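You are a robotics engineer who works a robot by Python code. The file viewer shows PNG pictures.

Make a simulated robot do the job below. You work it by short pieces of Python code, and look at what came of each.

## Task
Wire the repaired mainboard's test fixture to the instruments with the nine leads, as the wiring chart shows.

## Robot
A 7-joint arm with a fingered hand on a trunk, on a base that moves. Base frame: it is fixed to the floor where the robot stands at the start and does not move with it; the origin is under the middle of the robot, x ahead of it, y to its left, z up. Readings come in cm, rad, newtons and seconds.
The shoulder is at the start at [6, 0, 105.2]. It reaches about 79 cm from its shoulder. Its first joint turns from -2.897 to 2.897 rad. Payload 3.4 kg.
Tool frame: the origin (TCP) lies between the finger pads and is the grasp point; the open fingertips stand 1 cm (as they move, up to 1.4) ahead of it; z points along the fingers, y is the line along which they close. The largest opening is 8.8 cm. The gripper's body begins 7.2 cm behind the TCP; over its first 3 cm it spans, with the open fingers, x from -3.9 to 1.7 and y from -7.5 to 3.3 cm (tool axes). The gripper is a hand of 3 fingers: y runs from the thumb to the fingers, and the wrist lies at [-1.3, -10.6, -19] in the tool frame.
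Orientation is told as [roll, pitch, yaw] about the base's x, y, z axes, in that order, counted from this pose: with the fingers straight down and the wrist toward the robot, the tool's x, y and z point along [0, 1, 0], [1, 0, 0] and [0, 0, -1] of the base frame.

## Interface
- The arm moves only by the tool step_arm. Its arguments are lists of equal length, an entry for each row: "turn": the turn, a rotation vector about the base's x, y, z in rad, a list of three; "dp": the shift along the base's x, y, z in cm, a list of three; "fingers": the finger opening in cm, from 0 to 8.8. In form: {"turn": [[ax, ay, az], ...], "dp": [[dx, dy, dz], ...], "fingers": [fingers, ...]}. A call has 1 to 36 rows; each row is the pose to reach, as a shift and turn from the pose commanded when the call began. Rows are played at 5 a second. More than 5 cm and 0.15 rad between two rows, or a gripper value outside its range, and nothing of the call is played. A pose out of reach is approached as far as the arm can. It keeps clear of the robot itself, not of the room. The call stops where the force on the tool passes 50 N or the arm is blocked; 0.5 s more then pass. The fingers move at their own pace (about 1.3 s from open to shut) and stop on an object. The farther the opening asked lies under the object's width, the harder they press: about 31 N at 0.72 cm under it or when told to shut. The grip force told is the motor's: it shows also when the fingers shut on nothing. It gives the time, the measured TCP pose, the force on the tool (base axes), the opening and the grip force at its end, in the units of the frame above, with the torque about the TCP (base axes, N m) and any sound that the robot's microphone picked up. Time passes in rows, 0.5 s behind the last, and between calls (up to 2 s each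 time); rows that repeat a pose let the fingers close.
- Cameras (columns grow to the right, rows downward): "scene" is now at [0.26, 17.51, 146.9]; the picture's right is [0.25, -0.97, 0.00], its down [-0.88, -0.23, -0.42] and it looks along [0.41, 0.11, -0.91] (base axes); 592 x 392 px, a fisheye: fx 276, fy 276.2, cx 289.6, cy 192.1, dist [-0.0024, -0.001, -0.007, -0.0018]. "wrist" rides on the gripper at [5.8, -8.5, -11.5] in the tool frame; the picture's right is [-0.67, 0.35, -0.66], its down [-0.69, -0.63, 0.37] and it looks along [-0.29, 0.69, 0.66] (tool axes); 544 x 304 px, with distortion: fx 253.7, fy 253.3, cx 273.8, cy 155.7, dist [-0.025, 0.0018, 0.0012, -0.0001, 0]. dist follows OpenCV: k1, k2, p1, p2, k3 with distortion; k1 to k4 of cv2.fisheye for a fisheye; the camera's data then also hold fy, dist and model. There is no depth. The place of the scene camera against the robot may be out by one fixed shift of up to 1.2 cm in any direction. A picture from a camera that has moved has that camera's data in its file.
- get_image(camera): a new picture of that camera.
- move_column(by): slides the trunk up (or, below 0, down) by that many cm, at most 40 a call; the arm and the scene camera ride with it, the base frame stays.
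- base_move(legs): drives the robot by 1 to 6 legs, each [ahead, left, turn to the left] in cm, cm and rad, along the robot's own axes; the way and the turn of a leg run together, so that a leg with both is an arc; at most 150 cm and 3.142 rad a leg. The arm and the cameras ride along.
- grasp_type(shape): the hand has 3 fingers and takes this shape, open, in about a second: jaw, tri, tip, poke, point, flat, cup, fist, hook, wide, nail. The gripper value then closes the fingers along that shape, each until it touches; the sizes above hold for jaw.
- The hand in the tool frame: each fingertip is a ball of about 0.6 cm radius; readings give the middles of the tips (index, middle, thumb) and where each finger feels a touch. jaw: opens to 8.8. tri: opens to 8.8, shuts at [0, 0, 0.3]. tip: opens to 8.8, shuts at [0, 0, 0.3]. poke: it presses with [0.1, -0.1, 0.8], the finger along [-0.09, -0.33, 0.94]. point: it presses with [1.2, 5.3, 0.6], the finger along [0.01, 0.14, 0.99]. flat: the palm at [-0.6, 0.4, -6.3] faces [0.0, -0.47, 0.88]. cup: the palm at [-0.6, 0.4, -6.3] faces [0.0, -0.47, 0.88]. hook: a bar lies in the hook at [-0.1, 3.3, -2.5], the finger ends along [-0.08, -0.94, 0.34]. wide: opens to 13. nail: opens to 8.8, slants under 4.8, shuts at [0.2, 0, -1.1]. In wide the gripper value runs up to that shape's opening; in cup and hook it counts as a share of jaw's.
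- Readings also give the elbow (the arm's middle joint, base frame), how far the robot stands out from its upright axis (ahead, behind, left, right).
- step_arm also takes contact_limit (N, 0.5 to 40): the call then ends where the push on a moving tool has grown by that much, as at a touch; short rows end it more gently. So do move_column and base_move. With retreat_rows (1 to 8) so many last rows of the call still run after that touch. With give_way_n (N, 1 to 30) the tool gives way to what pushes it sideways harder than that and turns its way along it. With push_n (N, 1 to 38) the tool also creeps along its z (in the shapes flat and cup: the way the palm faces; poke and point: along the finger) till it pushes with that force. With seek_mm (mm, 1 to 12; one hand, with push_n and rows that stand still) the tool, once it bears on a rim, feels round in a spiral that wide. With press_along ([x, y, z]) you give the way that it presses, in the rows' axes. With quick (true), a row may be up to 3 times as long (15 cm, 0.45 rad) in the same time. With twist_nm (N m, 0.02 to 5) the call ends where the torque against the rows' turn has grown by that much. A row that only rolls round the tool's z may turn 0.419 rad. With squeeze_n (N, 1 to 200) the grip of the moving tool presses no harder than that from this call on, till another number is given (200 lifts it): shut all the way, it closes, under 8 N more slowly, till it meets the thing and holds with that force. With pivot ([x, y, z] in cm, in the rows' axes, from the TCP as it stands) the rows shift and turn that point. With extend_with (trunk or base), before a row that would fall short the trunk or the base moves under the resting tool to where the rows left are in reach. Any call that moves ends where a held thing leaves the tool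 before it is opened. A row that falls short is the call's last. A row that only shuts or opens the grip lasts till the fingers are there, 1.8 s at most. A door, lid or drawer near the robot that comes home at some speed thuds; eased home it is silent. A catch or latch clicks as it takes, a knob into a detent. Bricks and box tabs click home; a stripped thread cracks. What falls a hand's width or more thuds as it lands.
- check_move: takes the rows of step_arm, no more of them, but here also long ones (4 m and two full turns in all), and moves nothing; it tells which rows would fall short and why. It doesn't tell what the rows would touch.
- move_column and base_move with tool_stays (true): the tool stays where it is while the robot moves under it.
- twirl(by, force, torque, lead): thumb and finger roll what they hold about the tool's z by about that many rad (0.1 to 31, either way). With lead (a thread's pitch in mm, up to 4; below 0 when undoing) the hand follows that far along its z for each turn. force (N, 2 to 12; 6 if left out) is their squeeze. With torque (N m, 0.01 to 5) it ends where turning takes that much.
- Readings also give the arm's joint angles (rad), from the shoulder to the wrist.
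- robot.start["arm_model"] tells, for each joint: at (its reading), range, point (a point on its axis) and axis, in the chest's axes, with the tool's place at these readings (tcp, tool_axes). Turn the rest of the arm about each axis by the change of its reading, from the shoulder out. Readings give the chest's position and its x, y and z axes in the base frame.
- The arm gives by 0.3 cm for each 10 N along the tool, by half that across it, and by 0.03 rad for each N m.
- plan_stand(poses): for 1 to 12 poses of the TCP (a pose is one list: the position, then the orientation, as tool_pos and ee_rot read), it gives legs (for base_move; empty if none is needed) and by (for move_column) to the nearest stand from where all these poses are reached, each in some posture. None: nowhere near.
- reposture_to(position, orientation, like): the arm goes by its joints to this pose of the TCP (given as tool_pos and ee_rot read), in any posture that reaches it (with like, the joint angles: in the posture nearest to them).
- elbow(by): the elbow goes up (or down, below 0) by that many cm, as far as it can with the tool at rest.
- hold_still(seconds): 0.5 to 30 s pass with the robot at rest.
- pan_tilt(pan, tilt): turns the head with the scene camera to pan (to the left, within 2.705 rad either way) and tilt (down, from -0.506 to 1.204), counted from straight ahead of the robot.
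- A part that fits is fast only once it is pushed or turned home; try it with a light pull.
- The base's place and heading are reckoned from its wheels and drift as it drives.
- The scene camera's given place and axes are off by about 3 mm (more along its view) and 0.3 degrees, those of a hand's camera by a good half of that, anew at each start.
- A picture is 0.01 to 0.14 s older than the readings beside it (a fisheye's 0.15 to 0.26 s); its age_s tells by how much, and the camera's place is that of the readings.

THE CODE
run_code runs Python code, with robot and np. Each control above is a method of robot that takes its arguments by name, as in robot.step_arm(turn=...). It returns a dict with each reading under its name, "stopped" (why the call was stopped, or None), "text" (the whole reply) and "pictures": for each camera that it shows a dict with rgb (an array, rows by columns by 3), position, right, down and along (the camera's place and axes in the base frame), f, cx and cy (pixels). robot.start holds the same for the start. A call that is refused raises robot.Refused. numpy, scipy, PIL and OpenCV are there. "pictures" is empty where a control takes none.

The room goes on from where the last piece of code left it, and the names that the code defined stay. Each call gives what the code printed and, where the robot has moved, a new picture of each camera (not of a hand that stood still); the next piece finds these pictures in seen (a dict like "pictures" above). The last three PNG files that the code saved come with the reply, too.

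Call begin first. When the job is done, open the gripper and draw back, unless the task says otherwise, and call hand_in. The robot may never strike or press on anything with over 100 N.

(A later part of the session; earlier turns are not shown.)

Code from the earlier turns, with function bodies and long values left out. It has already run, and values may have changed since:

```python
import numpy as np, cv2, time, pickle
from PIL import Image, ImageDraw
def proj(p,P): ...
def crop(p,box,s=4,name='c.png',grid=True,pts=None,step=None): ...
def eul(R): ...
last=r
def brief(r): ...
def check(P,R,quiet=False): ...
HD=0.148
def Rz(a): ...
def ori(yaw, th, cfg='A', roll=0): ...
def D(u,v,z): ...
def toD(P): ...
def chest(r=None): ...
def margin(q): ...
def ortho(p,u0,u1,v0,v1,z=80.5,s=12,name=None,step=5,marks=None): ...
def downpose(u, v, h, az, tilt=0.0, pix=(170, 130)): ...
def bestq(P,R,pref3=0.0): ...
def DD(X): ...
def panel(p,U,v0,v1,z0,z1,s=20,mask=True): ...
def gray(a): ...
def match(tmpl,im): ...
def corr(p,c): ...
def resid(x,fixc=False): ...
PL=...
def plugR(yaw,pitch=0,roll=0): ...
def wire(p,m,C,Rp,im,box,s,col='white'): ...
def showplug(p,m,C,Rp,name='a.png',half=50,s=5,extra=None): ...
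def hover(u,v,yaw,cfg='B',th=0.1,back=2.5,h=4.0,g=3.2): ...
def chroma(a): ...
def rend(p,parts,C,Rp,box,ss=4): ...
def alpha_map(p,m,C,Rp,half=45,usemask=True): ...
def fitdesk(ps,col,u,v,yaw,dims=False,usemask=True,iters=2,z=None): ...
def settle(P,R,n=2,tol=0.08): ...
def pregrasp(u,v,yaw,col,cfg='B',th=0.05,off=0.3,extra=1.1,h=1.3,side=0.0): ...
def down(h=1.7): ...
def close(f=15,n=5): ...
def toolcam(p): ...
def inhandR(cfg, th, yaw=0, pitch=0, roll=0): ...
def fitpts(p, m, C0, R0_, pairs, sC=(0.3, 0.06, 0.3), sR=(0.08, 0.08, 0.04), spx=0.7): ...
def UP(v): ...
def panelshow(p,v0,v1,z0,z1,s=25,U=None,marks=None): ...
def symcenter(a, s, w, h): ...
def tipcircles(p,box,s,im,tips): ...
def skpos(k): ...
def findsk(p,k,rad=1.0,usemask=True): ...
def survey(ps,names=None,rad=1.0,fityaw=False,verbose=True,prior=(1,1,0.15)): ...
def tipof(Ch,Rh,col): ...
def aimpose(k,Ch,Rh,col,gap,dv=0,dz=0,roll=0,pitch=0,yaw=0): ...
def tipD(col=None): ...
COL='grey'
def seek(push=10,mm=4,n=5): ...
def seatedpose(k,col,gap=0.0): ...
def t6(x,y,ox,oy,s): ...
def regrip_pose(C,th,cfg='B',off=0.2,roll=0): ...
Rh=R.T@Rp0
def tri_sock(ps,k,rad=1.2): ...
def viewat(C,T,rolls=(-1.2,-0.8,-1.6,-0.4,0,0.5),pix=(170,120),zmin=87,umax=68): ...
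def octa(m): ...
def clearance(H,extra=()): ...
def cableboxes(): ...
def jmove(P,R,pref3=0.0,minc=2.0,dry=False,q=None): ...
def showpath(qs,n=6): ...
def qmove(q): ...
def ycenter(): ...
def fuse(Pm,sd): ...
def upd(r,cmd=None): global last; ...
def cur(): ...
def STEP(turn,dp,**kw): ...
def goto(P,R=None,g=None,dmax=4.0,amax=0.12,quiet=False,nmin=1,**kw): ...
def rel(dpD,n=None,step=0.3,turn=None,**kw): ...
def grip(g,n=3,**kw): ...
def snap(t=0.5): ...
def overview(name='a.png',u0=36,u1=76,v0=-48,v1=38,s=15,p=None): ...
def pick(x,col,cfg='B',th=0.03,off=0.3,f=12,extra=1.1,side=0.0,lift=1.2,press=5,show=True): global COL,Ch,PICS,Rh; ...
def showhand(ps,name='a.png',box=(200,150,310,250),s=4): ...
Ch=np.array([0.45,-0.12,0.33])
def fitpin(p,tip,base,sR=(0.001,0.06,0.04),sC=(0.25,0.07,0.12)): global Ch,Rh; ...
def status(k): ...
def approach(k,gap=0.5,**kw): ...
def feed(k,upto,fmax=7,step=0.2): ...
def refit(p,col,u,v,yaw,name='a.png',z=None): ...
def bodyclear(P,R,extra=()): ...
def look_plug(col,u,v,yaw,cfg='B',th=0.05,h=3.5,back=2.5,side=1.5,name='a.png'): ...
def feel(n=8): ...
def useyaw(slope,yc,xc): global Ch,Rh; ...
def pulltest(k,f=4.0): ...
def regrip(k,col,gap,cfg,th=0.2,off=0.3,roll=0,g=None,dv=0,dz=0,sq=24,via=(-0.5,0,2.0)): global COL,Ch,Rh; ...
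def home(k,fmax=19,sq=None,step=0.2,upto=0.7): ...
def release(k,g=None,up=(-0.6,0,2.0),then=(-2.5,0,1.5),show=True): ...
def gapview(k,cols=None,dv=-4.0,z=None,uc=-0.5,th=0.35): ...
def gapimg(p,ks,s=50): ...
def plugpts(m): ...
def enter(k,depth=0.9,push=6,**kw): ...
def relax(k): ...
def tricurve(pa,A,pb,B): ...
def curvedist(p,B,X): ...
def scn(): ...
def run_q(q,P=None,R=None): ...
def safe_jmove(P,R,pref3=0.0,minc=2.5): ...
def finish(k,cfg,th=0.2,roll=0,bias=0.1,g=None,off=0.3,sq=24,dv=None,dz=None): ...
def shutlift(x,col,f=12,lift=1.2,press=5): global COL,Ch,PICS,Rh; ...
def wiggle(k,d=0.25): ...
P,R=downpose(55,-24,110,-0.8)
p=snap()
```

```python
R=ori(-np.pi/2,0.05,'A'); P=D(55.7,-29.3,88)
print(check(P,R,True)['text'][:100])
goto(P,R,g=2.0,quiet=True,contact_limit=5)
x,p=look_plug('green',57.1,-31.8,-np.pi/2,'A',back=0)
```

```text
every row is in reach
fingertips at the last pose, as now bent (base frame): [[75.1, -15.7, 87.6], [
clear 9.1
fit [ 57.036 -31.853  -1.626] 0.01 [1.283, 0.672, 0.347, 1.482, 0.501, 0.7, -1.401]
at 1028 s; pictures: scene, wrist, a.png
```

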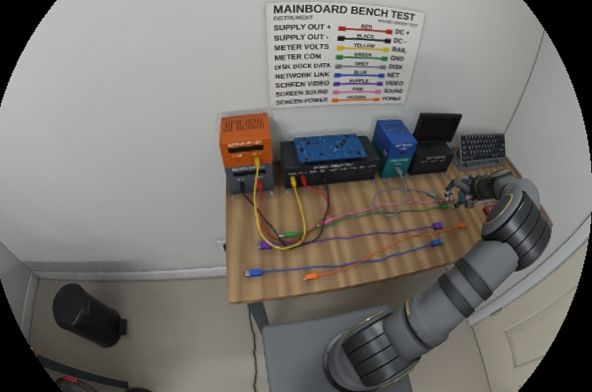

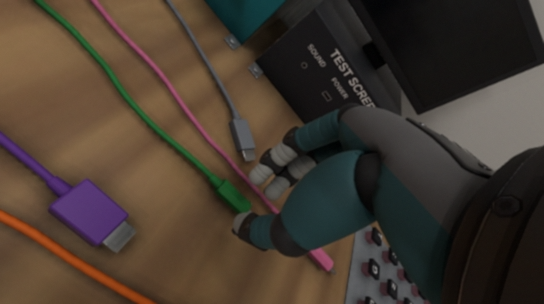

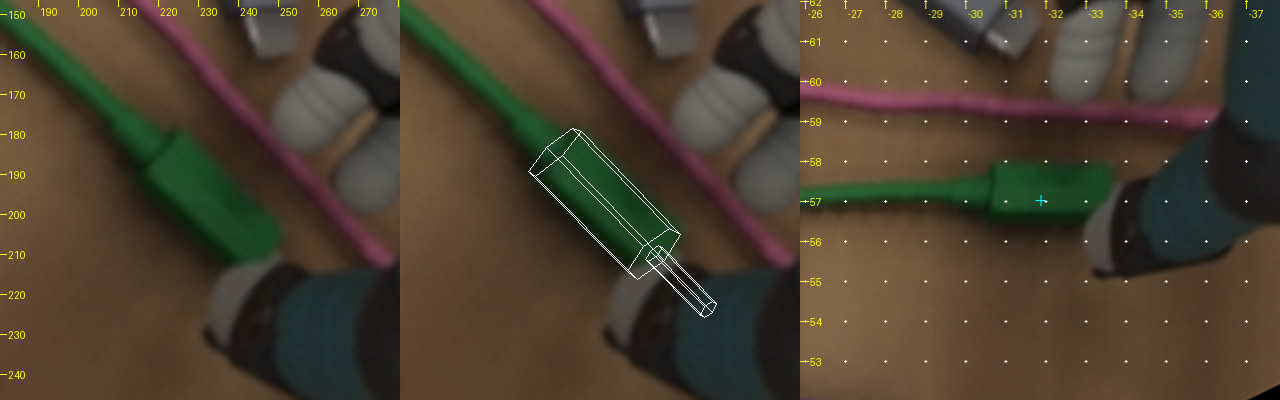

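```python
pc=pick([57.15,-31.95,-1.58],'green','A',th=0.03,extra=0.7,side=-0.15)
```

```text
t 1029.2 pos [75.18, -18.78, 82.4] rot [-0.03, 0.004, 0.138] F [0.2, 0.9, 0.3] T [-0.01, 0.0, -0.03] w 2.05 gf 0.1 stop None
    joint angles: [1.25, 0.731, 0.339, 1.456, 0.497, 0.668, -1.382]
    joints allow a turn about the tool's z of: [2.793, -0.873]
down: z 81.04 [[1.08, 1.55, 1.03], None, None] True
pressed z 81.06 [0.38, -0.71, 4.12] [[1.16, 1.56, 1.01], None, None]
shut w 0.83 12.0 [1.67, 0.19, 5.37] [[0.74, 0.77, 0.61], [-0.68, 0.5, 0.34], [-0.07, -0.79, 0.29]] [[0.77, 0.86, 0.34], [-0.72, 0.9, 0.26], [-0.03, -1.11, 0.17]]
by desk fit [-0.445  0.181  0.465]
lifted w 0.82 12.4 [[0.86, 0.63, 0.28], [-0.72, 0.52, 0.45], [-0.06, -0.84, 0.27]] [[0.77, 0.86, 0.34], [-0.72, 0.9, 0.26], [0.07, -1.24, 0.17]] None
at 1038 s; pictures: scene, wrist, a.png
```

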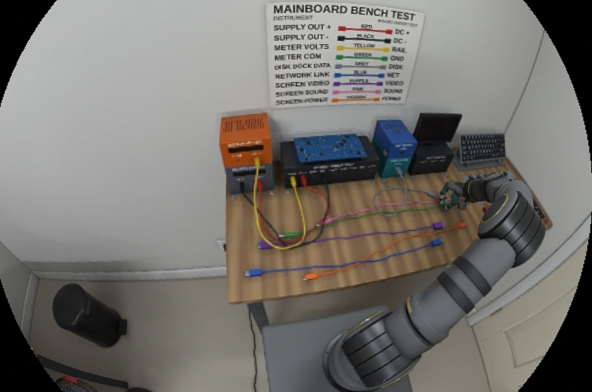

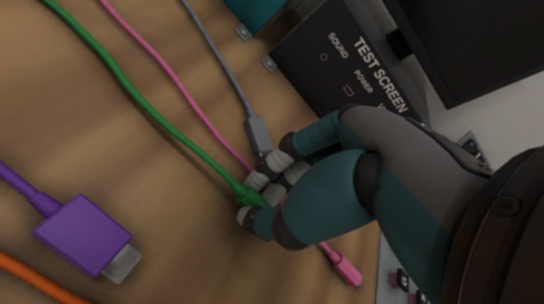

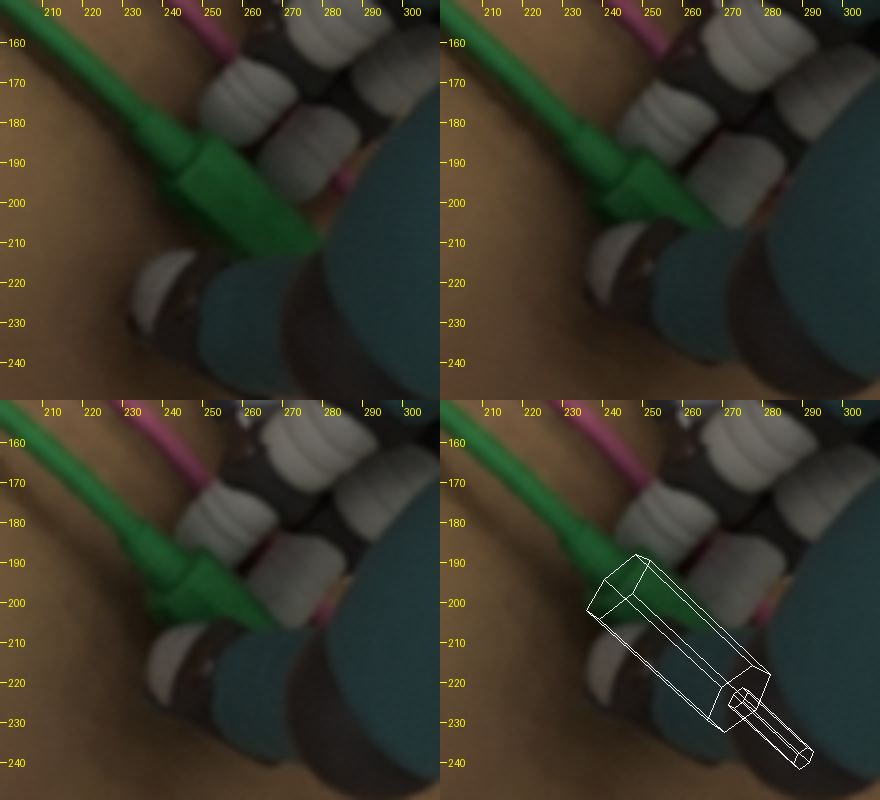

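```python
goto(D(56.5,-32,84),ori(-1.6,0.03,'A'),dmax=1,quiet=True,contact_limit=4)
goto(D(48,-33,86),ori(-1.75,0.03,'A'),dmax=1.5,contact_limit=4); a=overview(None,40,74,-52,30,s=12)
goto(D(46,-40,88),ori(-1.8,0.03,'A'),dmax=1,contact_limit=3); b=overview(None,40,74,-52,30,s=12)
Image.fromarray(np.vstack([np.array(a),np.array(b)])).save('a.png'); print(last['touch'])
```

```text
at [ 47.99 -33.03  86.01] q [1.452, 0.504, 0.339, 1.688, 0.602, 0.672, -1.44] F [-0.1 -0.2  0.4] w 0.89
at [ 45.98 -40.02  87.9 ] q [1.442, 0.66, 0.255, 1.363, 0.527, 0.827, -1.354] F [-0.1  0.9  0. ] w 0.85
[[0.74, 0.51, 0.44], [-0.74, 0.49, 0.38], [0.08, -0.64, 0.31]]
at 1047 s; pictures: scene, wrist, a.png
```

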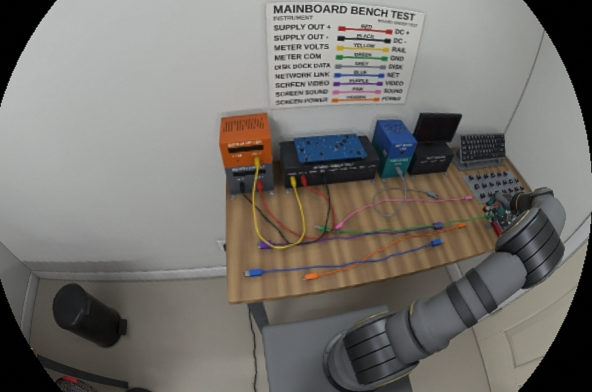

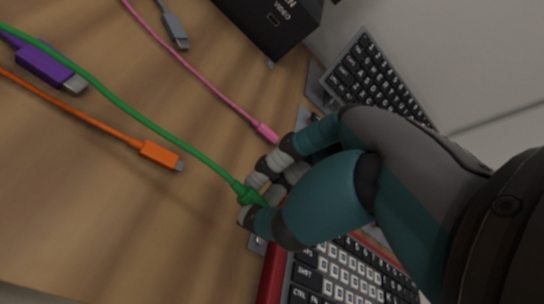

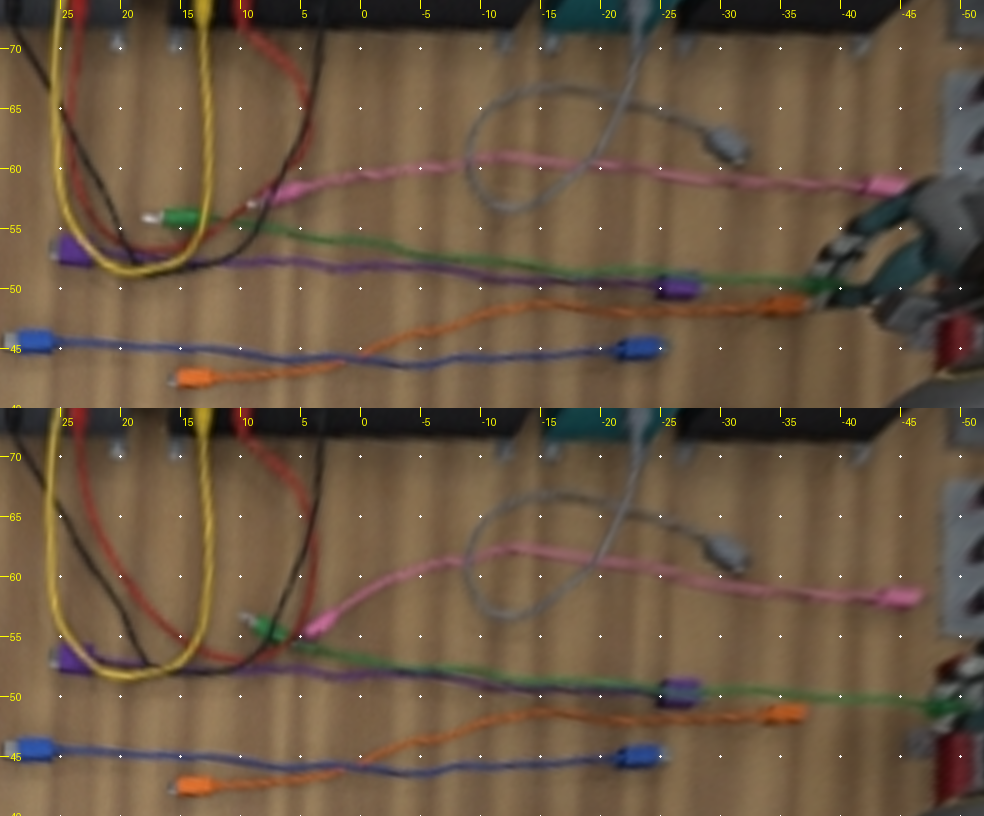

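```python
goto(D(44.5,-44,89),ori(-1.8,0.03,'A'),dmax=0.7,contact_limit=3); a=overview(None,42,74,-16,30,s=16)
goto(D(43,-47.5,90.5),ori(-1.85,0.03,'A'),dmax=0.7,contact_limit=3); b=overview(None,42,74,-16,30,s=16)
Image.fromarray(np.hstack([np.array(a),np.array(b)])).save('a.png'); print(last['touch'])
```

```text
at [ 44.41 -44.05  89.07] q [1.436, 0.803, 0.209, 1.075, 0.48, 0.986, -1.299] F [-0.2 -0.1  0.3] w 0.7
at [ 43.11 -47.57  90.48] q [1.426, 0.944, 0.173, 0.784, 0.452, 1.107, -1.225] F [-0.6 -0.5  0. ] w 0.7
[[0.84, 0.7, 0.37], [-0.63, 0.46, 0.43], [0.08, -0.7, 0.32]]
at 1052 s; pictures: scene, wrist, a.png
```

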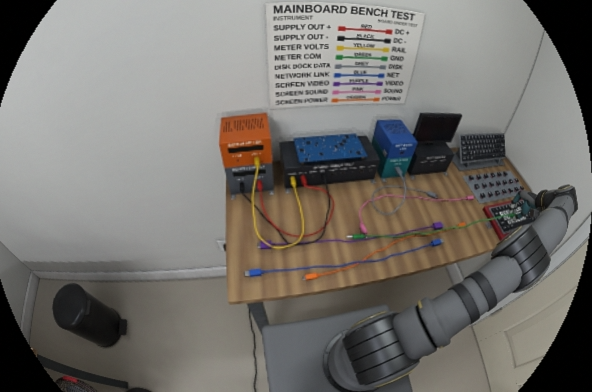

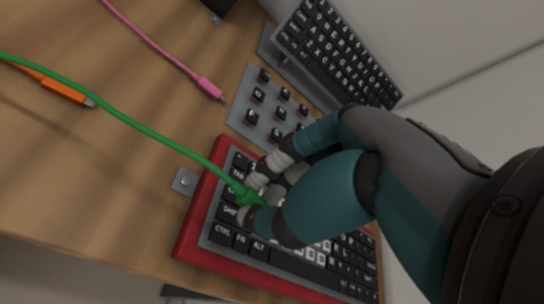

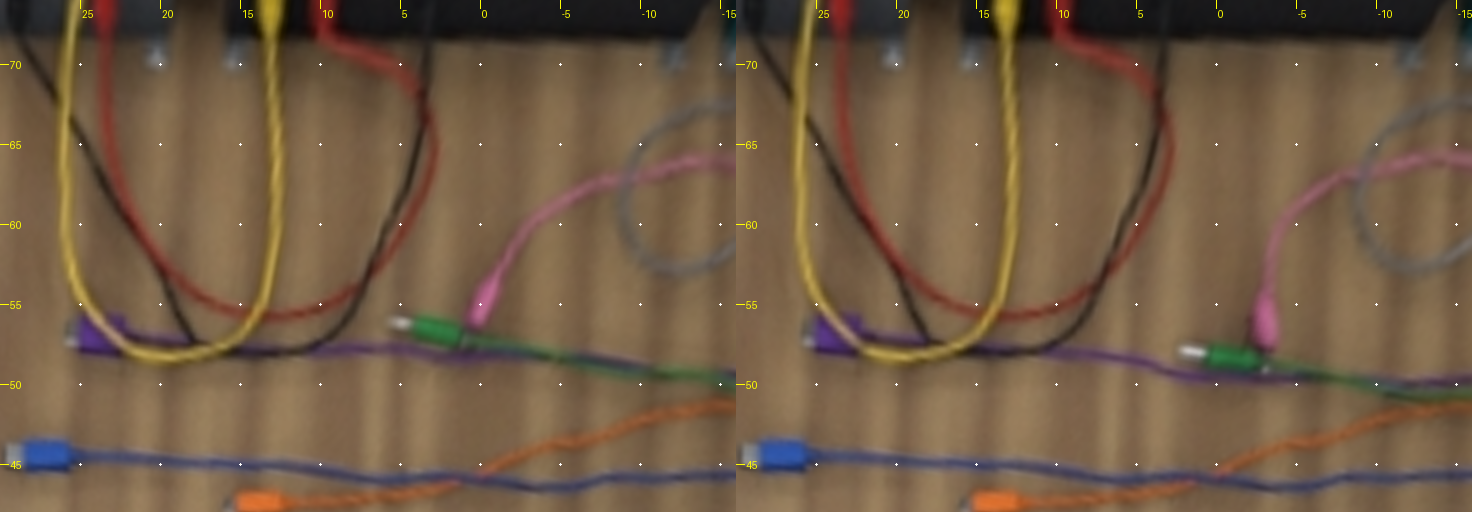

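```python
ims=[]
for tgt,yaw in (((45,-40,100),-1.75),((48,-30,110),-1.5),((52,-15,110),-1.0)):
    R=ori(yaw,0.03,'A'); c=check(D(*tgt),R,True)['text'][:80]; print(c)
    if 'every row' not in c: break
    goto(D(*tgt),R,dmax=2,amax=0.08); ims.append(np.array(overview(None,42,74,-30,20,s=10)))
Image.fromarray(np.hstack(ims)).save('a.png'); print(last['touch'])
```

```text
every row is in reach
fingertips at the last pose, as now bent (base frame): [[6
at [ 44.95 -39.94 100.18] q [1.419, 0.579, 0.213, 1.08, 0.469, 1.176, -1.204] F [ 0.2 -0.7  1.1] w 0.81
every row is in reach
fingertips at the last pose, as now bent (base frame): [[6
at [ 47.93 -29.86 109.86] q [1.368, 0.346, 0.283, 1.112, 0.485, 1.424, -1.199] F [-1.   0.2 -0.3] w 0.81
every row is in reach
fingertips at the last pose, as now bent (base frame): [[6
at [ 52.09 -14.99 110.14] q [1.279, 0.105, 0.401, 1.412, 0.6, 1.529, -1.457] F [ 0.2  0.4 -0.5] w 0.73
[[0.81, 0.56, 0.34], [-0.73, 0.63, 0.43], [-0.02, -0.76, 0.24]]
at 1059 s; pictures: scene, wrist, a.png
```

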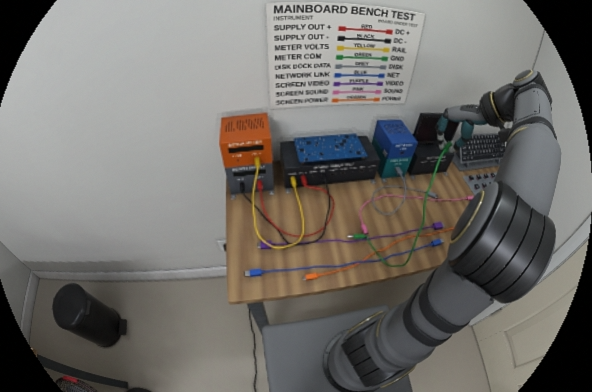

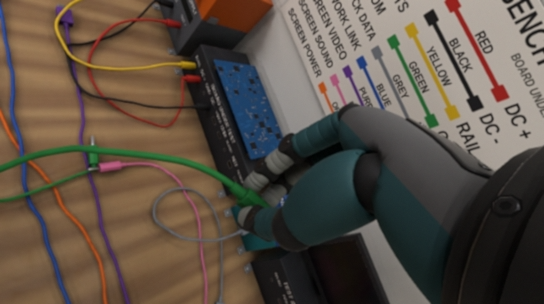

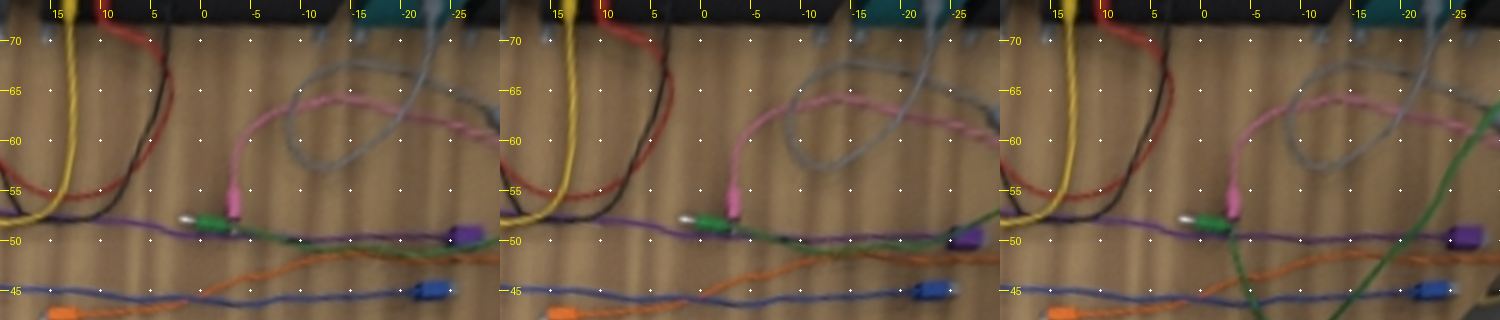

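```python
ims=[]
for tgt,yaw in (((59,-2,103),-0.5),((64,6,93),-0.05)):
    R=ori(yaw,0.03,'A'); c=check(D(*tgt),R,True)['text'][:40]; print(c,bodyclear(D(*tgt),R))
    if 'every row' not in c: break
    goto(D(*tgt),R,dmax=2,amax=0.08); ims.append(np.array(overview(None,36,74,-30,20,s=12)))
Image.fromarray(np.hstack(ims)).save('a.png'); 
sl=feel(); p=snap(); print(Ch,Rh[:,0]); showhand([p],'b.png',s=5)
```

```text
every row is in reach
fingertips at the  17.68639317409425
at [ 59.07  -1.98 102.89] q [1.025, 0.185, 0.572, 1.571, 0.552, 1.395, -1.642] F [-0.5  0.1 -0.2] w 0.74
every row is in reach
fingertips at the  9.161419171874728
at [63.95  5.85 92.97] q [0.803, 0.541, 0.705, 1.496, 0.319, 1.278, -1.792] F [-0.3  0.6  0.2] w 0.75
feel [[0.8, 0.57, 0.38], [-0.72, 0.49, 0.4], [0.06, -0.67, 0.3]] dy/dx 0.053 yc -0.07 gap 1.21
[-0.445 -0.156  0.465] [-1.     0.001  0.031]
at 1068 s; pictures: scene, wrist, a.png, b.png
```

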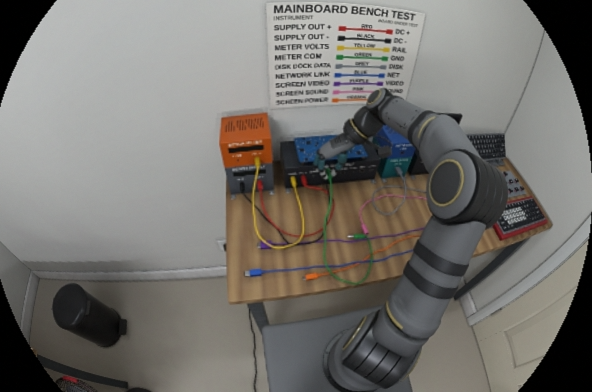

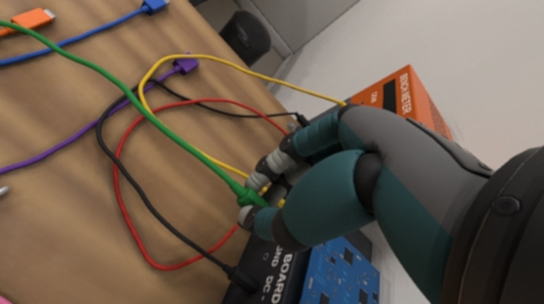

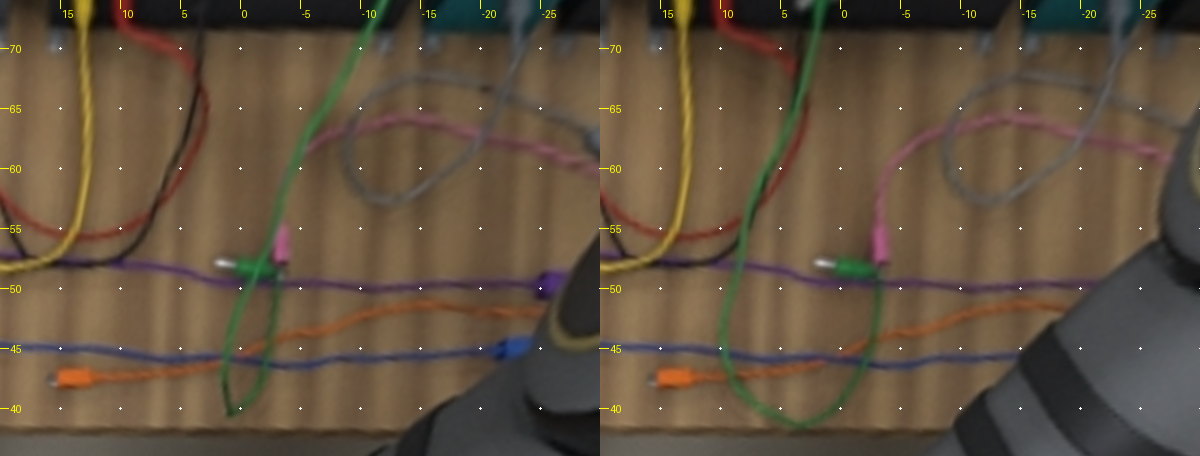

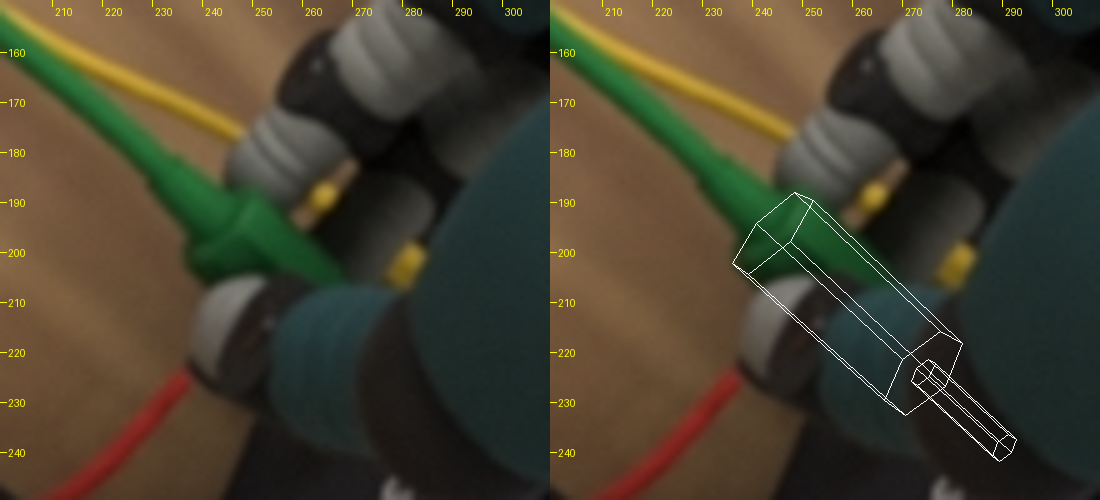

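```python
useyaw(*sl[:3])
def approach(k,gap=0.5,top=0,**kw):
    k2=dict(kw)
    if top: k2['dz']=kw.get('dz',0)+top
    P,R=aimpose(k,Ch,Rh,COL,gap+(0.3 if top else 2.0),**k2); goto(P,R,dmax=1.0,quiet=True,contact_limit=4)
    P,R=aimpose(k,Ch,Rh,COL,gap,**kw); goto(P,R,dmax=0.5,quiet=True,contact_limit=3); snap()
    for i in range(2):
        goto(P,R,quiet=True); p=snap()
    status(k); return p
P,R=aimpose('GND',Ch,Rh,COL,1.5,dz=3); print(bodyclear(*aimpose('GND',Ch,Rh,COL,-1.0)))
goto(P,R,dmax=1.0,contact_limit=4); p=snap()
crop(p,(190,150,350,304),6,'a.png',pts=[proj(p,DD(skpos(k)))[0] for k in ('GND','VIDEO','DISK')])
```

```text
tip in tool [-3.399 -0.255  0.557]
0.2788925461213694
at [67.02  7.72 87.91] q [0.658, 0.75, 0.67, 1.356, 0.215, 1.246, -1.826] F [-1.1  0.6  0.3] w 0.91
at 1072 s; pictures: scene, wrist, a.png
```

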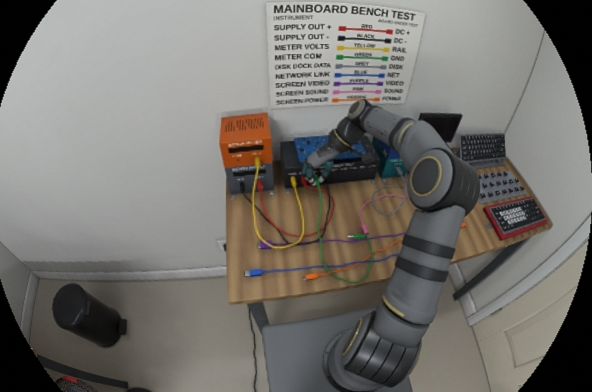

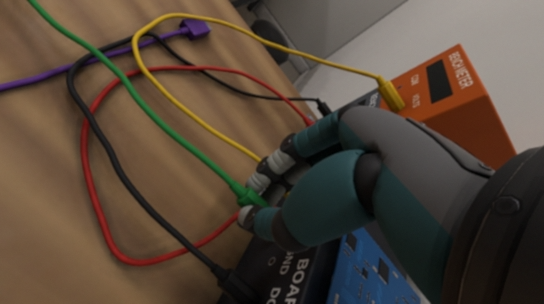

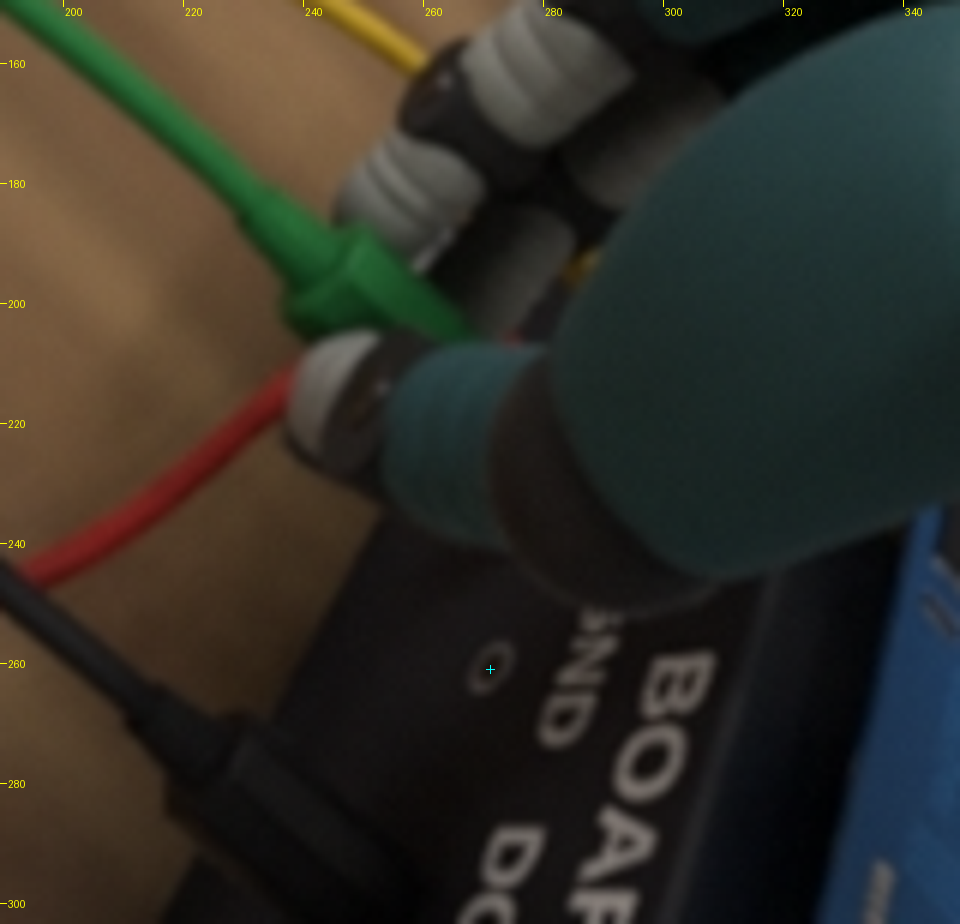

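```python
t=enter('GND',top=2.5); p=snap()
```

```text
in,left,up [-0.48  0.05  0.02] F [ 0.4 -0.4 -0.1] T [-0.   -0.01  0.  ] w 0.76 touch [[0.74, 0.51, 0.39], [-0.76, 0.48, 0.35], [-0.09, -0.87, 0.27]]  
  in,left,up [-0.31 -0.03 -0.04] F [ 0.8  0.2 -0.1] T [-0.01  0.01 -0.02] w 0.76 touch [[0.65, 0.47, 0.42], [-0.78, 0.53, 0.34], [-0.09, -0.82, 0.34]]  
  in,left,up [-0.17 -0.03 -0.06] F [-1.3 -1.1  0.9] T [-0.   -0.01  0.06] w 0.76 touch [[0.73, 0.52, 0.44], [-0.86, 0.48, 0.43], [-0.12, -0.78, 0.3]]  
  in,left,up [ 0.02 -0.02 -0.03] F [-1.6 -1.3  2.3] T [ 0.07 -0.03  0.04] w 0.76 touch [[0.68, 0.47, 0.31], [-0.76, 0.53, 0.44], [-0.01, -0.81, 0.3]]  
  in,left,up [ 0.26 -0.1  -0.02] F [-0.9 -1.5  1.4] T [ 0.04 -0.02  0.02] w 0.68 touch [[0.76, 0.54, 0.42], [-0.77, 0.52, 0.47], [0.01, -0.81, 0.34]]  
  in,left,up [ 0.42 -0.13 -0.02] F [-1.8 -1.   1.2] T [-0.01  0.05 -0.01] w 0.69 touch [[0.62, 0.55, 0.4], [-0.75, 0.54, 0.44], [0.03, -0.76, 0.32]]  
  in,left,up [ 0.65 -0.02  0.01] F [-4.9 -0.8  1.4] T [0.06 0.   0.  ] w 0.69 touch [[0.73, 0.49, 0.39], [-0.71, 0.41, 0.37], [0.11, -0.75, 0.29]]
at 1082 s; pictures: scene, wrist
```

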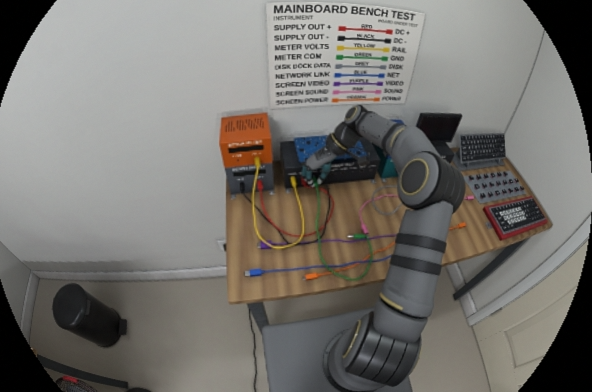

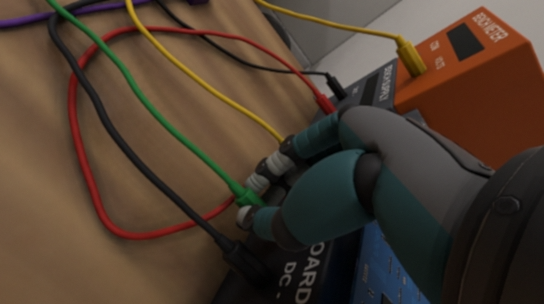

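```python
rel([0.15,-0.05,0.06],n=2); status('GND'); rel([0.12,0,0.02],n=2); t,F=status('GND')
if t[0]>0.72 and -F[0]<7:
    ok=finish('GND','A',th=0.2,g=1.8)
```

```text
in,left,up [ 0.61 -0.09  0.05] F [-4.9 -0.4  0.6] T [ 0.05  0.04 -0.01] w 0.68 touch [[0.73, 0.49, 0.36], [-0.7, 0.39, 0.39], [0.16, -0.83, 0.35]]  
  in,left,up [ 0.81 -0.04  0.07] F [-2.9  0.4 -0.3] T [ 0.02  0.04 -0.03] w 0.68 touch [[0.74, 0.52, 0.46], [-0.72, 0.36, 0.38], [0.11, -0.83, 0.29]]  
  in,left,up [ 0.77 -0.07  0.09] F [-0.8 -0.6 -0.5] T [0.03 0.01 0.  ] w 0.68 touch [[0.75, 0.56, 0.35], [-0.7, 0.54, 0.39], [0.02, -0.8, 0.29]]  
  in,left,up [ 0.85 -0.24  0.1 ] F [-0.5 -1.6  1.6] T [ 0.07 -0.03  0.  ] w 1.7 touch [None, [-0.72, 2.85, 0.12], None]  
t 1087.8 pos [81.65, 21.87, 85.01] rot [-0.193, 0.001, 1.715] F [-0.5, -2.6, 2.7] T [0.09, -0.02, 0.02] w 1.65 gf 0.1 stop stopped in row 2: the force on the tool changed by as much as was asked; the commanded pose now lies on the row's line, as far along as the tool got
    touch: [-, [-0.69, 2.65, 0.34], -]
    joint angles: [0.714, 0.761, 0.698, 1.466, 0.246, 1.005, -1.941]
    joints allow a turn about the tool's z of: [6.283, -1.745]
    stopped in row 2: the force on the tool changed by as much as was asked; the commanded pose now lies on the row's line, as far along as the tool got
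Traceback (most recent call last):
  File "code142", line 3, in <module>
    ok=finish('GND','A',th=0.2,g=1.8)
  File "code111", line 5, in finish
    regrip(k,COL,gap,cfg,th=th,via=None,roll=roll,off=off,sq=sq,dv=float(np.clip(t[1],-0.15,0.15))*0.5 if dv is None else dv,dz=0 if dz is None else dz)
    ~~~~~~^^^^^^^^^^^^^^^^^^^^^^^^^^^^^^^^^^^^^^^^^^^^^^^^^^^^^^^^^^^^^^^^^^^^^^^^^^^^^^^^^^^^^^^^^^^^^^^^^^^^^^^^^^^^^^^^^^^^^^^^^^^^^^^^^^^^^^^^^^^^^^
  File "code80", line 7, in regrip
    goto(P,R,dmax=0.5,contact_limit=3,quiet=True); snap(); goto(P,R,quiet=True); snap()
    ~~~~^^^^^^^^^^^^^^^^^^^^^^^^^^^^^^^^^^^^^^^^^
  File "code56", line 33, in goto
    if r['stopped'] or np.linalg.norm(np.array(r['tool_pos'])-P)>0.7: brief(r); raise RuntimeError('goto: '+str(r['stopped']))
                                                                                ^^^^^^^^^^^^^^^^^^^^^^^^^^^^^^^^^^^^^^^^^^^^^^
RuntimeError: goto: stopped in row 2: the force on the tool changed by as much as was asked; the commanded pose now lies on the row's line, as far along as the tool got
at 1088 s; pictures: scene, wrist
```

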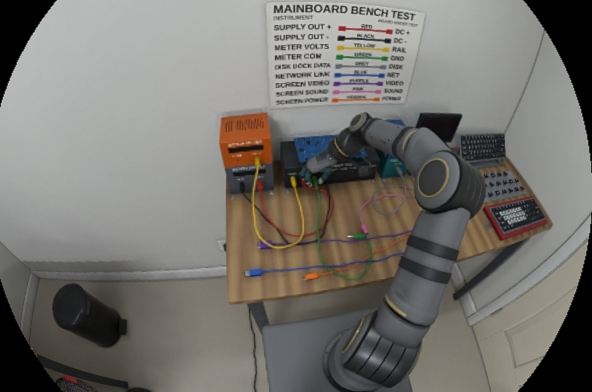

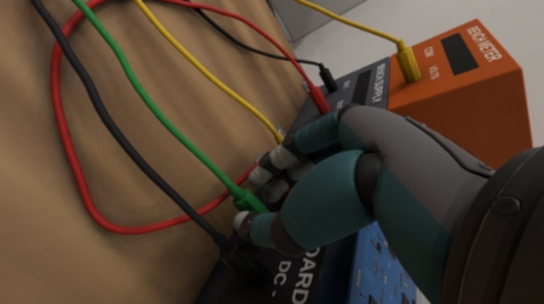

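```python
print(toD(cur()[0]), skpos('GND'))
grip(1.35,3); brief(last)
C,Rp=seatedpose('GND','green',0.9); P,R=regrip_pose(C,0.2,'A',0.3,0); print(toD(P))
goto(P+Rz(HD)@np.array([0,-0.08,0.05]),R,dmax=0.3,contact_limit=4); brief(last)
grip(0.0,5,squeeze_n=24); snap()
P,R=cur(); Ch=R.T@(C-P); Rh=R.T@Rp; print('Ch',Ch); status('GND')
ok=home('GND')
```

```text
[69.285  7.579 85.024] [71.841  7.62  84.51 ]
t 1089.0 pos [81.56, 21.93, 84.97] rot [-0.191, 0.002, 1.715] F [0.6, 0.3, 1.8] T [0.02, 0.03, -0.05] w 1.22 gf 2.6 stop None
    mean force: [-0.23, -1.0, 1.45]
    touch: [[0.81, 0.56, 0.37], [-0.76, 0.49, 0.49], [0.01, -0.69, 0.34]]
    joint angles: [0.712, 0.761, 0.698, 1.468, 0.244, 1.002, -1.939]
    joints allow a turn about the tool's z of: [6.283, -1.745]
[69.222  7.72  84.804]
at [69.21  7.74 84.99] q [0.719, 0.757, 0.702, 1.48, 0.248, 0.99, -1.95] F [ 0.3 -0.3  3.9] w 1.23
t 1089.8 pos [81.54, 22.01, 85.04] rot [-0.204, 0.004, 1.714] F [0.3, -0.3, 3.9] T [0.06, -0.02, -0.02] w 1.23 gf 0.7 stop None
    touch: [[0.62, 0.64, 0.52], [-0.59, 2.47, 0.13], [0.13, -0.7, 0.46]]
    joint angles: [0.719, 0.757, 0.702, 1.48, 0.248, 0.99, -1.95]
    joints allow a turn about the tool's z of: [6.283, -1.745]
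Ch [-0.298 -0.191  0.557]
  in,left,up [ 0.7  -0.02  0.  ] F [-0.7 -0.   3.9] T [ 0.01 -0.01 -0.03] w 0.89 touch [[0.67, 0.63, 0.45], [-0.68, 0.45, 0.42], [0.0, -0.68, 0.48]]  
  in,left,up [ 0.8  -0.08  0.02] F [-2.6  0.4  2.5] T [ 0.01 -0.    0.01] w 0.86 touch [[0.72, 0.57, 0.48], [-0.67, 0.53, 0.37], [0.09, -0.77, 0.5]]  
  in,left,up [ 0.83 -0.09 -0.09] F [-4.5 -0.4  3.1] T [ 0.01  0.04 -0.02] w 0.86 touch [[0.7, 0.6, 0.47], [-0.76, 0.33, 0.37], [0.12, -0.69, 0.5]]  
  in,left,up [ 0.96 -0.1  -0.03] F [-5.5 -2.1  2.9] T [-0.01  0.03  0.  ] w 0.89 touch [[0.65, 0.54, 0.48], [-0.71, 0.39, 0.57], [0.15, -0.75, 0.5]]  
  in,left,up [ 1.3  -0.07  0.03] F [-4.  -1.4  2.2] T [-0.01 -0.01  0.01] w 0.99 touch [[0.62, 0.53, 0.52], [-0.7, 0.45, 0.46], [0.11, -0.67, 0.39]]  
  in,left,up [ 1.43 -0.11  0.09] F [-3.3 -0.   2.1] T [0. 0. 0.] w 0.99 touch [[0.71, 0.51, 0.48], [-0.6, 0.39, 0.54], [0.07, -0.64, 0.41]]  
  in,left,up [ 1.66 -0.01  0.14] F [-4.6 -1.4  3.7] T [-0.02  0.   -0.01] w 0.94 touch [[0.69, 0.49, 0.47], [-0.58, 0.38, 0.53], [0.1, -0.66, 0.46]]  
  in,left,up [ 1.86 -0.11  0.22] F [-4.3 -0.7  3. ] T [-0.03  0.02 -0.04] w 0.94 touch [[0.77, 0.52, 0.52], [-0.56, 0.36, 0.56], [0.0, -0.69, 0.4]]  
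  in,left,up [ 2.1  -0.08  0.22] F [-4.3 -0.8  2.5] T [0.02 0.05 0.  ] w 0.94 touch [[0.65, 0.48, 0.57], [-0.47, 0.53, 0.7], [-0.06, -0.65, 0.32]]  
  in,left,up [ 2.26 -0.16  0.18] F [-5.7  0.   2.7] T [-0.04  0.03 -0.04] w 0.87 touch [[0.71, 0.46, 0.45], [-1.07, 0.73, 0.31], [0.0, -0.64, 0.38]]  
  in,left,up [ 2.33 -0.19  0.17] F [-9.5 -0.2  2.5] T [-0.    0.04 -0.01] w 0.87 touch [[0.71, 0.52, 0.59], [-1.15, 0.62, 0.65], [0.09, -0.65, 0.41]]  
no snap
at 1098 s; pictures: scene, wrist
```

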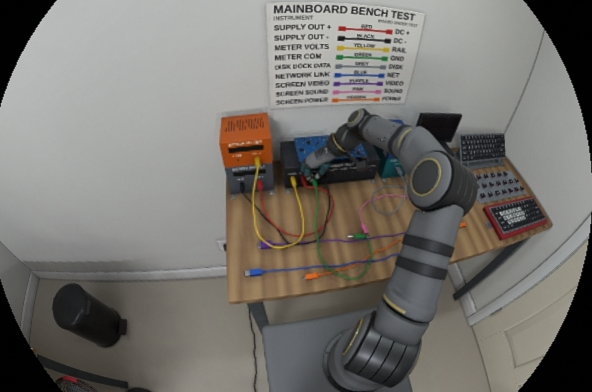

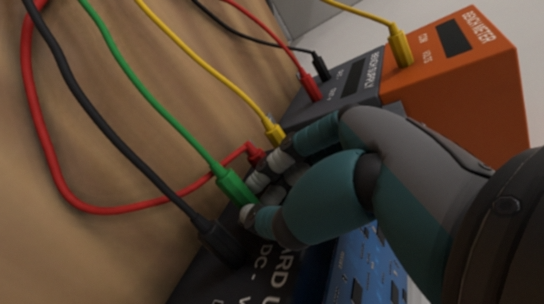

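```python
print(last['gripper_force'])
rel([-0.2,0,0],n=2); grip(1.6,3); status('GND')
rel([-1.0,0,1.8],step=0.4,contact_limit=4); rel([-1.5,1.0,1.0],step=0.5,contact_limit=4); p=snap()
showplug(p,PL['green'],*seatedpose('GND','green',0.7),half=45,s=6)
```

```text
4.7
  in,left,up [ 2.24 -0.21  0.16] F [-2.  -0.7  0.4] T [ 0.02 -0.02  0.  ] w 1.46 touch [None, [-1.21, 1.09, 0.27], None]
at 1105 s; pictures: scene, wrist, a.png
```

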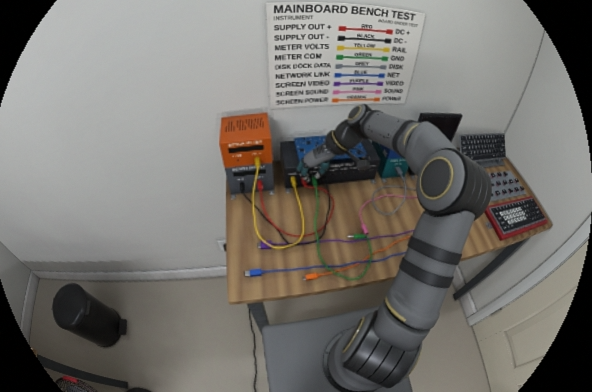

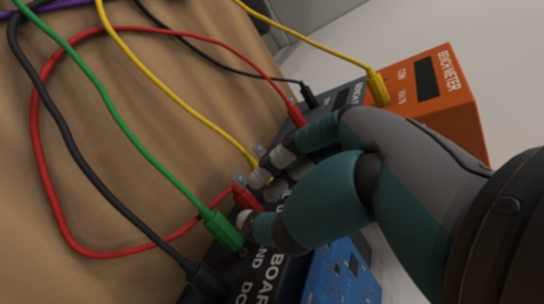

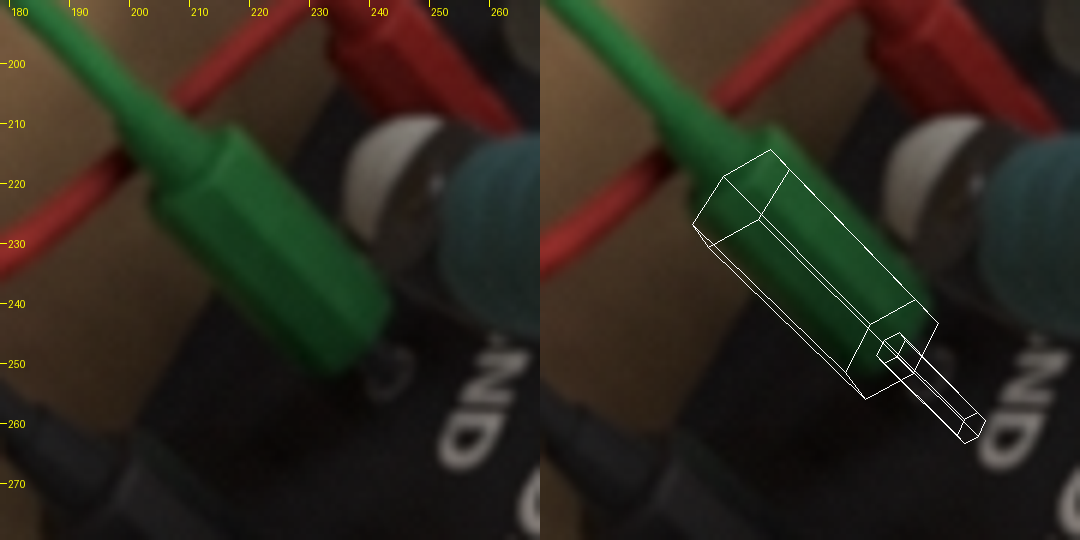

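```python
regrip('GND','green',1.05,'A',th=0.2,off=0.2,roll=0.18,g=1.7,dv=-0.05,dz=-0.05,via=(-0.4,-0.3,2.0))
print(last['gripper_force'],last['fingertips'])
```

```text
Ch [-0.29  -0.103  0.392]
  in,left,up [ 0.55 -0.07 -0.05] F [0.3 0.5 1.4] T [ 0.04 -0.03 -0.02] w 0.32 touch [[0.61, 0.52, 0.32], [-0.5, 0.52, 0.41], [-0.02, -0.86, 0.28]]  
23.8 [[0.67, 0.84, 0.27], [-0.45, 0.81, 0.32], [-0.1, -1.14, 0.33]]
at 1111 s; pictures: scene, wrist
```

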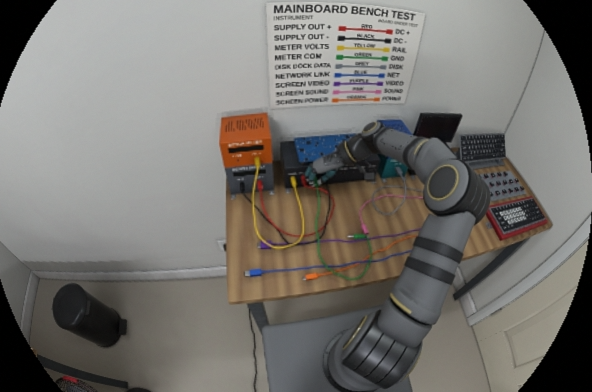

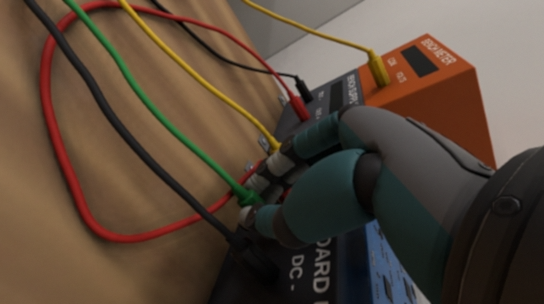

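```python
ok=home('GND'); print(last['gripper_force'])
```

```text
in,left,up [ 0.69 -0.15 -0.1 ] F [-6.6 -0.3  2.2] T [-0.01  0.   -0.02] w 0.32 touch [[0.58, 0.5, 0.38], [-0.43, 0.51, 0.4], [-0.03, -0.8, 0.28]]  
  in,left,up [ 0.85 -0.19 -0.1 ] F [-7.9  0.6  1.7] T [0.02 0.06 0.03] w 0.32 touch [[0.77, 0.47, 0.48], [-0.55, 0.42, 0.43], [0.03, -0.68, 0.28]]  
  in,left,up [ 0.99 -0.12 -0.07] F [-9.2  0.6  1. ] T [0.01 0.02 0.02] w 0.31 touch [[0.69, 0.52, 0.37], [-0.6, 0.42, 0.4], [0.15, -0.73, 0.29]]  
  in,left,up [ 1.03 -0.12 -0.08] F [-10.3   0.6   3.1] T [-0.01  0.01  0.03] w 0.32 touch [[0.73, 0.51, 0.39], [-0.54, 0.57, 0.39], [0.04, -0.67, 0.25]]  
  in,left,up [ 1.14 -0.05  0.04] F [-14.4   2.5   2.5] T [0.02 0.08 0.09] w 0.47 touch [[0.17, 0.69, 0.38], [-0.62, 0.69, 0.39], [0.1, -0.68, 0.38]]  
  in,left,up [ 1.4  -0.06  0.07] F [-11.    0.7   2.5] T [0.   0.03 0.07] w 0.48 touch [[0.11, 0.71, 0.26], [-0.58, 0.64, 0.35], [0.05, -0.73, 0.33]] snap 
SNAP
24.5
at 1116 s; pictures: scene, wrist
```

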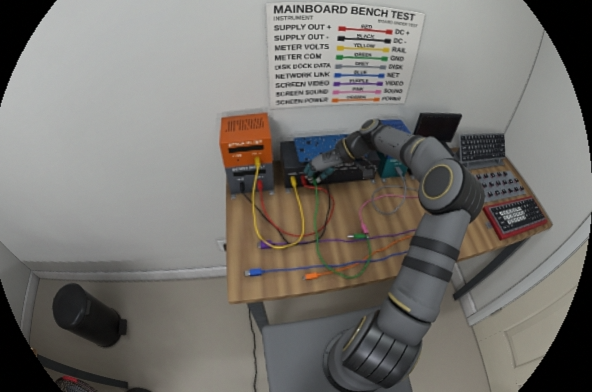

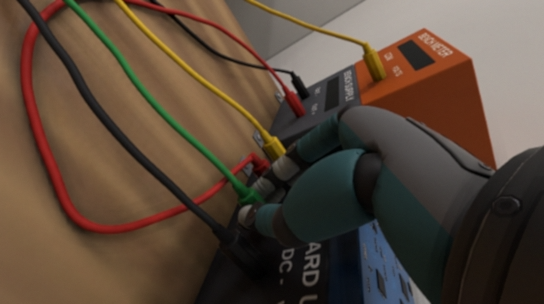

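```python
pulltest('GND'); p=release('GND',g=1.65,up=(-0.5,-0.3,2.0),then=(-1.5,1.0,1.2))
rel([-5,-3,7],step=2,contact_limit=5)
P,R=downpose(51,2,106,-0.8)
safe_jmove(P,R); p=snap()
ortho(p,36,66,-18,22,z=80.5,s=26,name='b.png'); print(last['joint angles'])
```

```text
in,left,up [ 0.59 -0.1   0.44] F [ 1.5 -2.8 11.6] T [-0.01 -0.1   0.01] w 0.17 touch [None, [-0.36, 0.4, 0.94], [-0.41, -0.54, 0.61]]  
  in,left,up [ 0.68 -0.1   0.55] F [ 0.3 -0.1  1. ] T [0.   0.03 0.  ] w 1.6 touch None  
Traceback (most recent call last):
  File "code147", line 4, in <module>
    safe_jmove(P,R); p=snap()
    ~~~~~~~~~~^^^^^
  File "code107", line 21, in safe_jmove
    raise RuntimeError('joint path too close %.1f'%c)
RuntimeError: joint path too close 2.1
at 1134 s; pictures: scene, wrist, a.png
```

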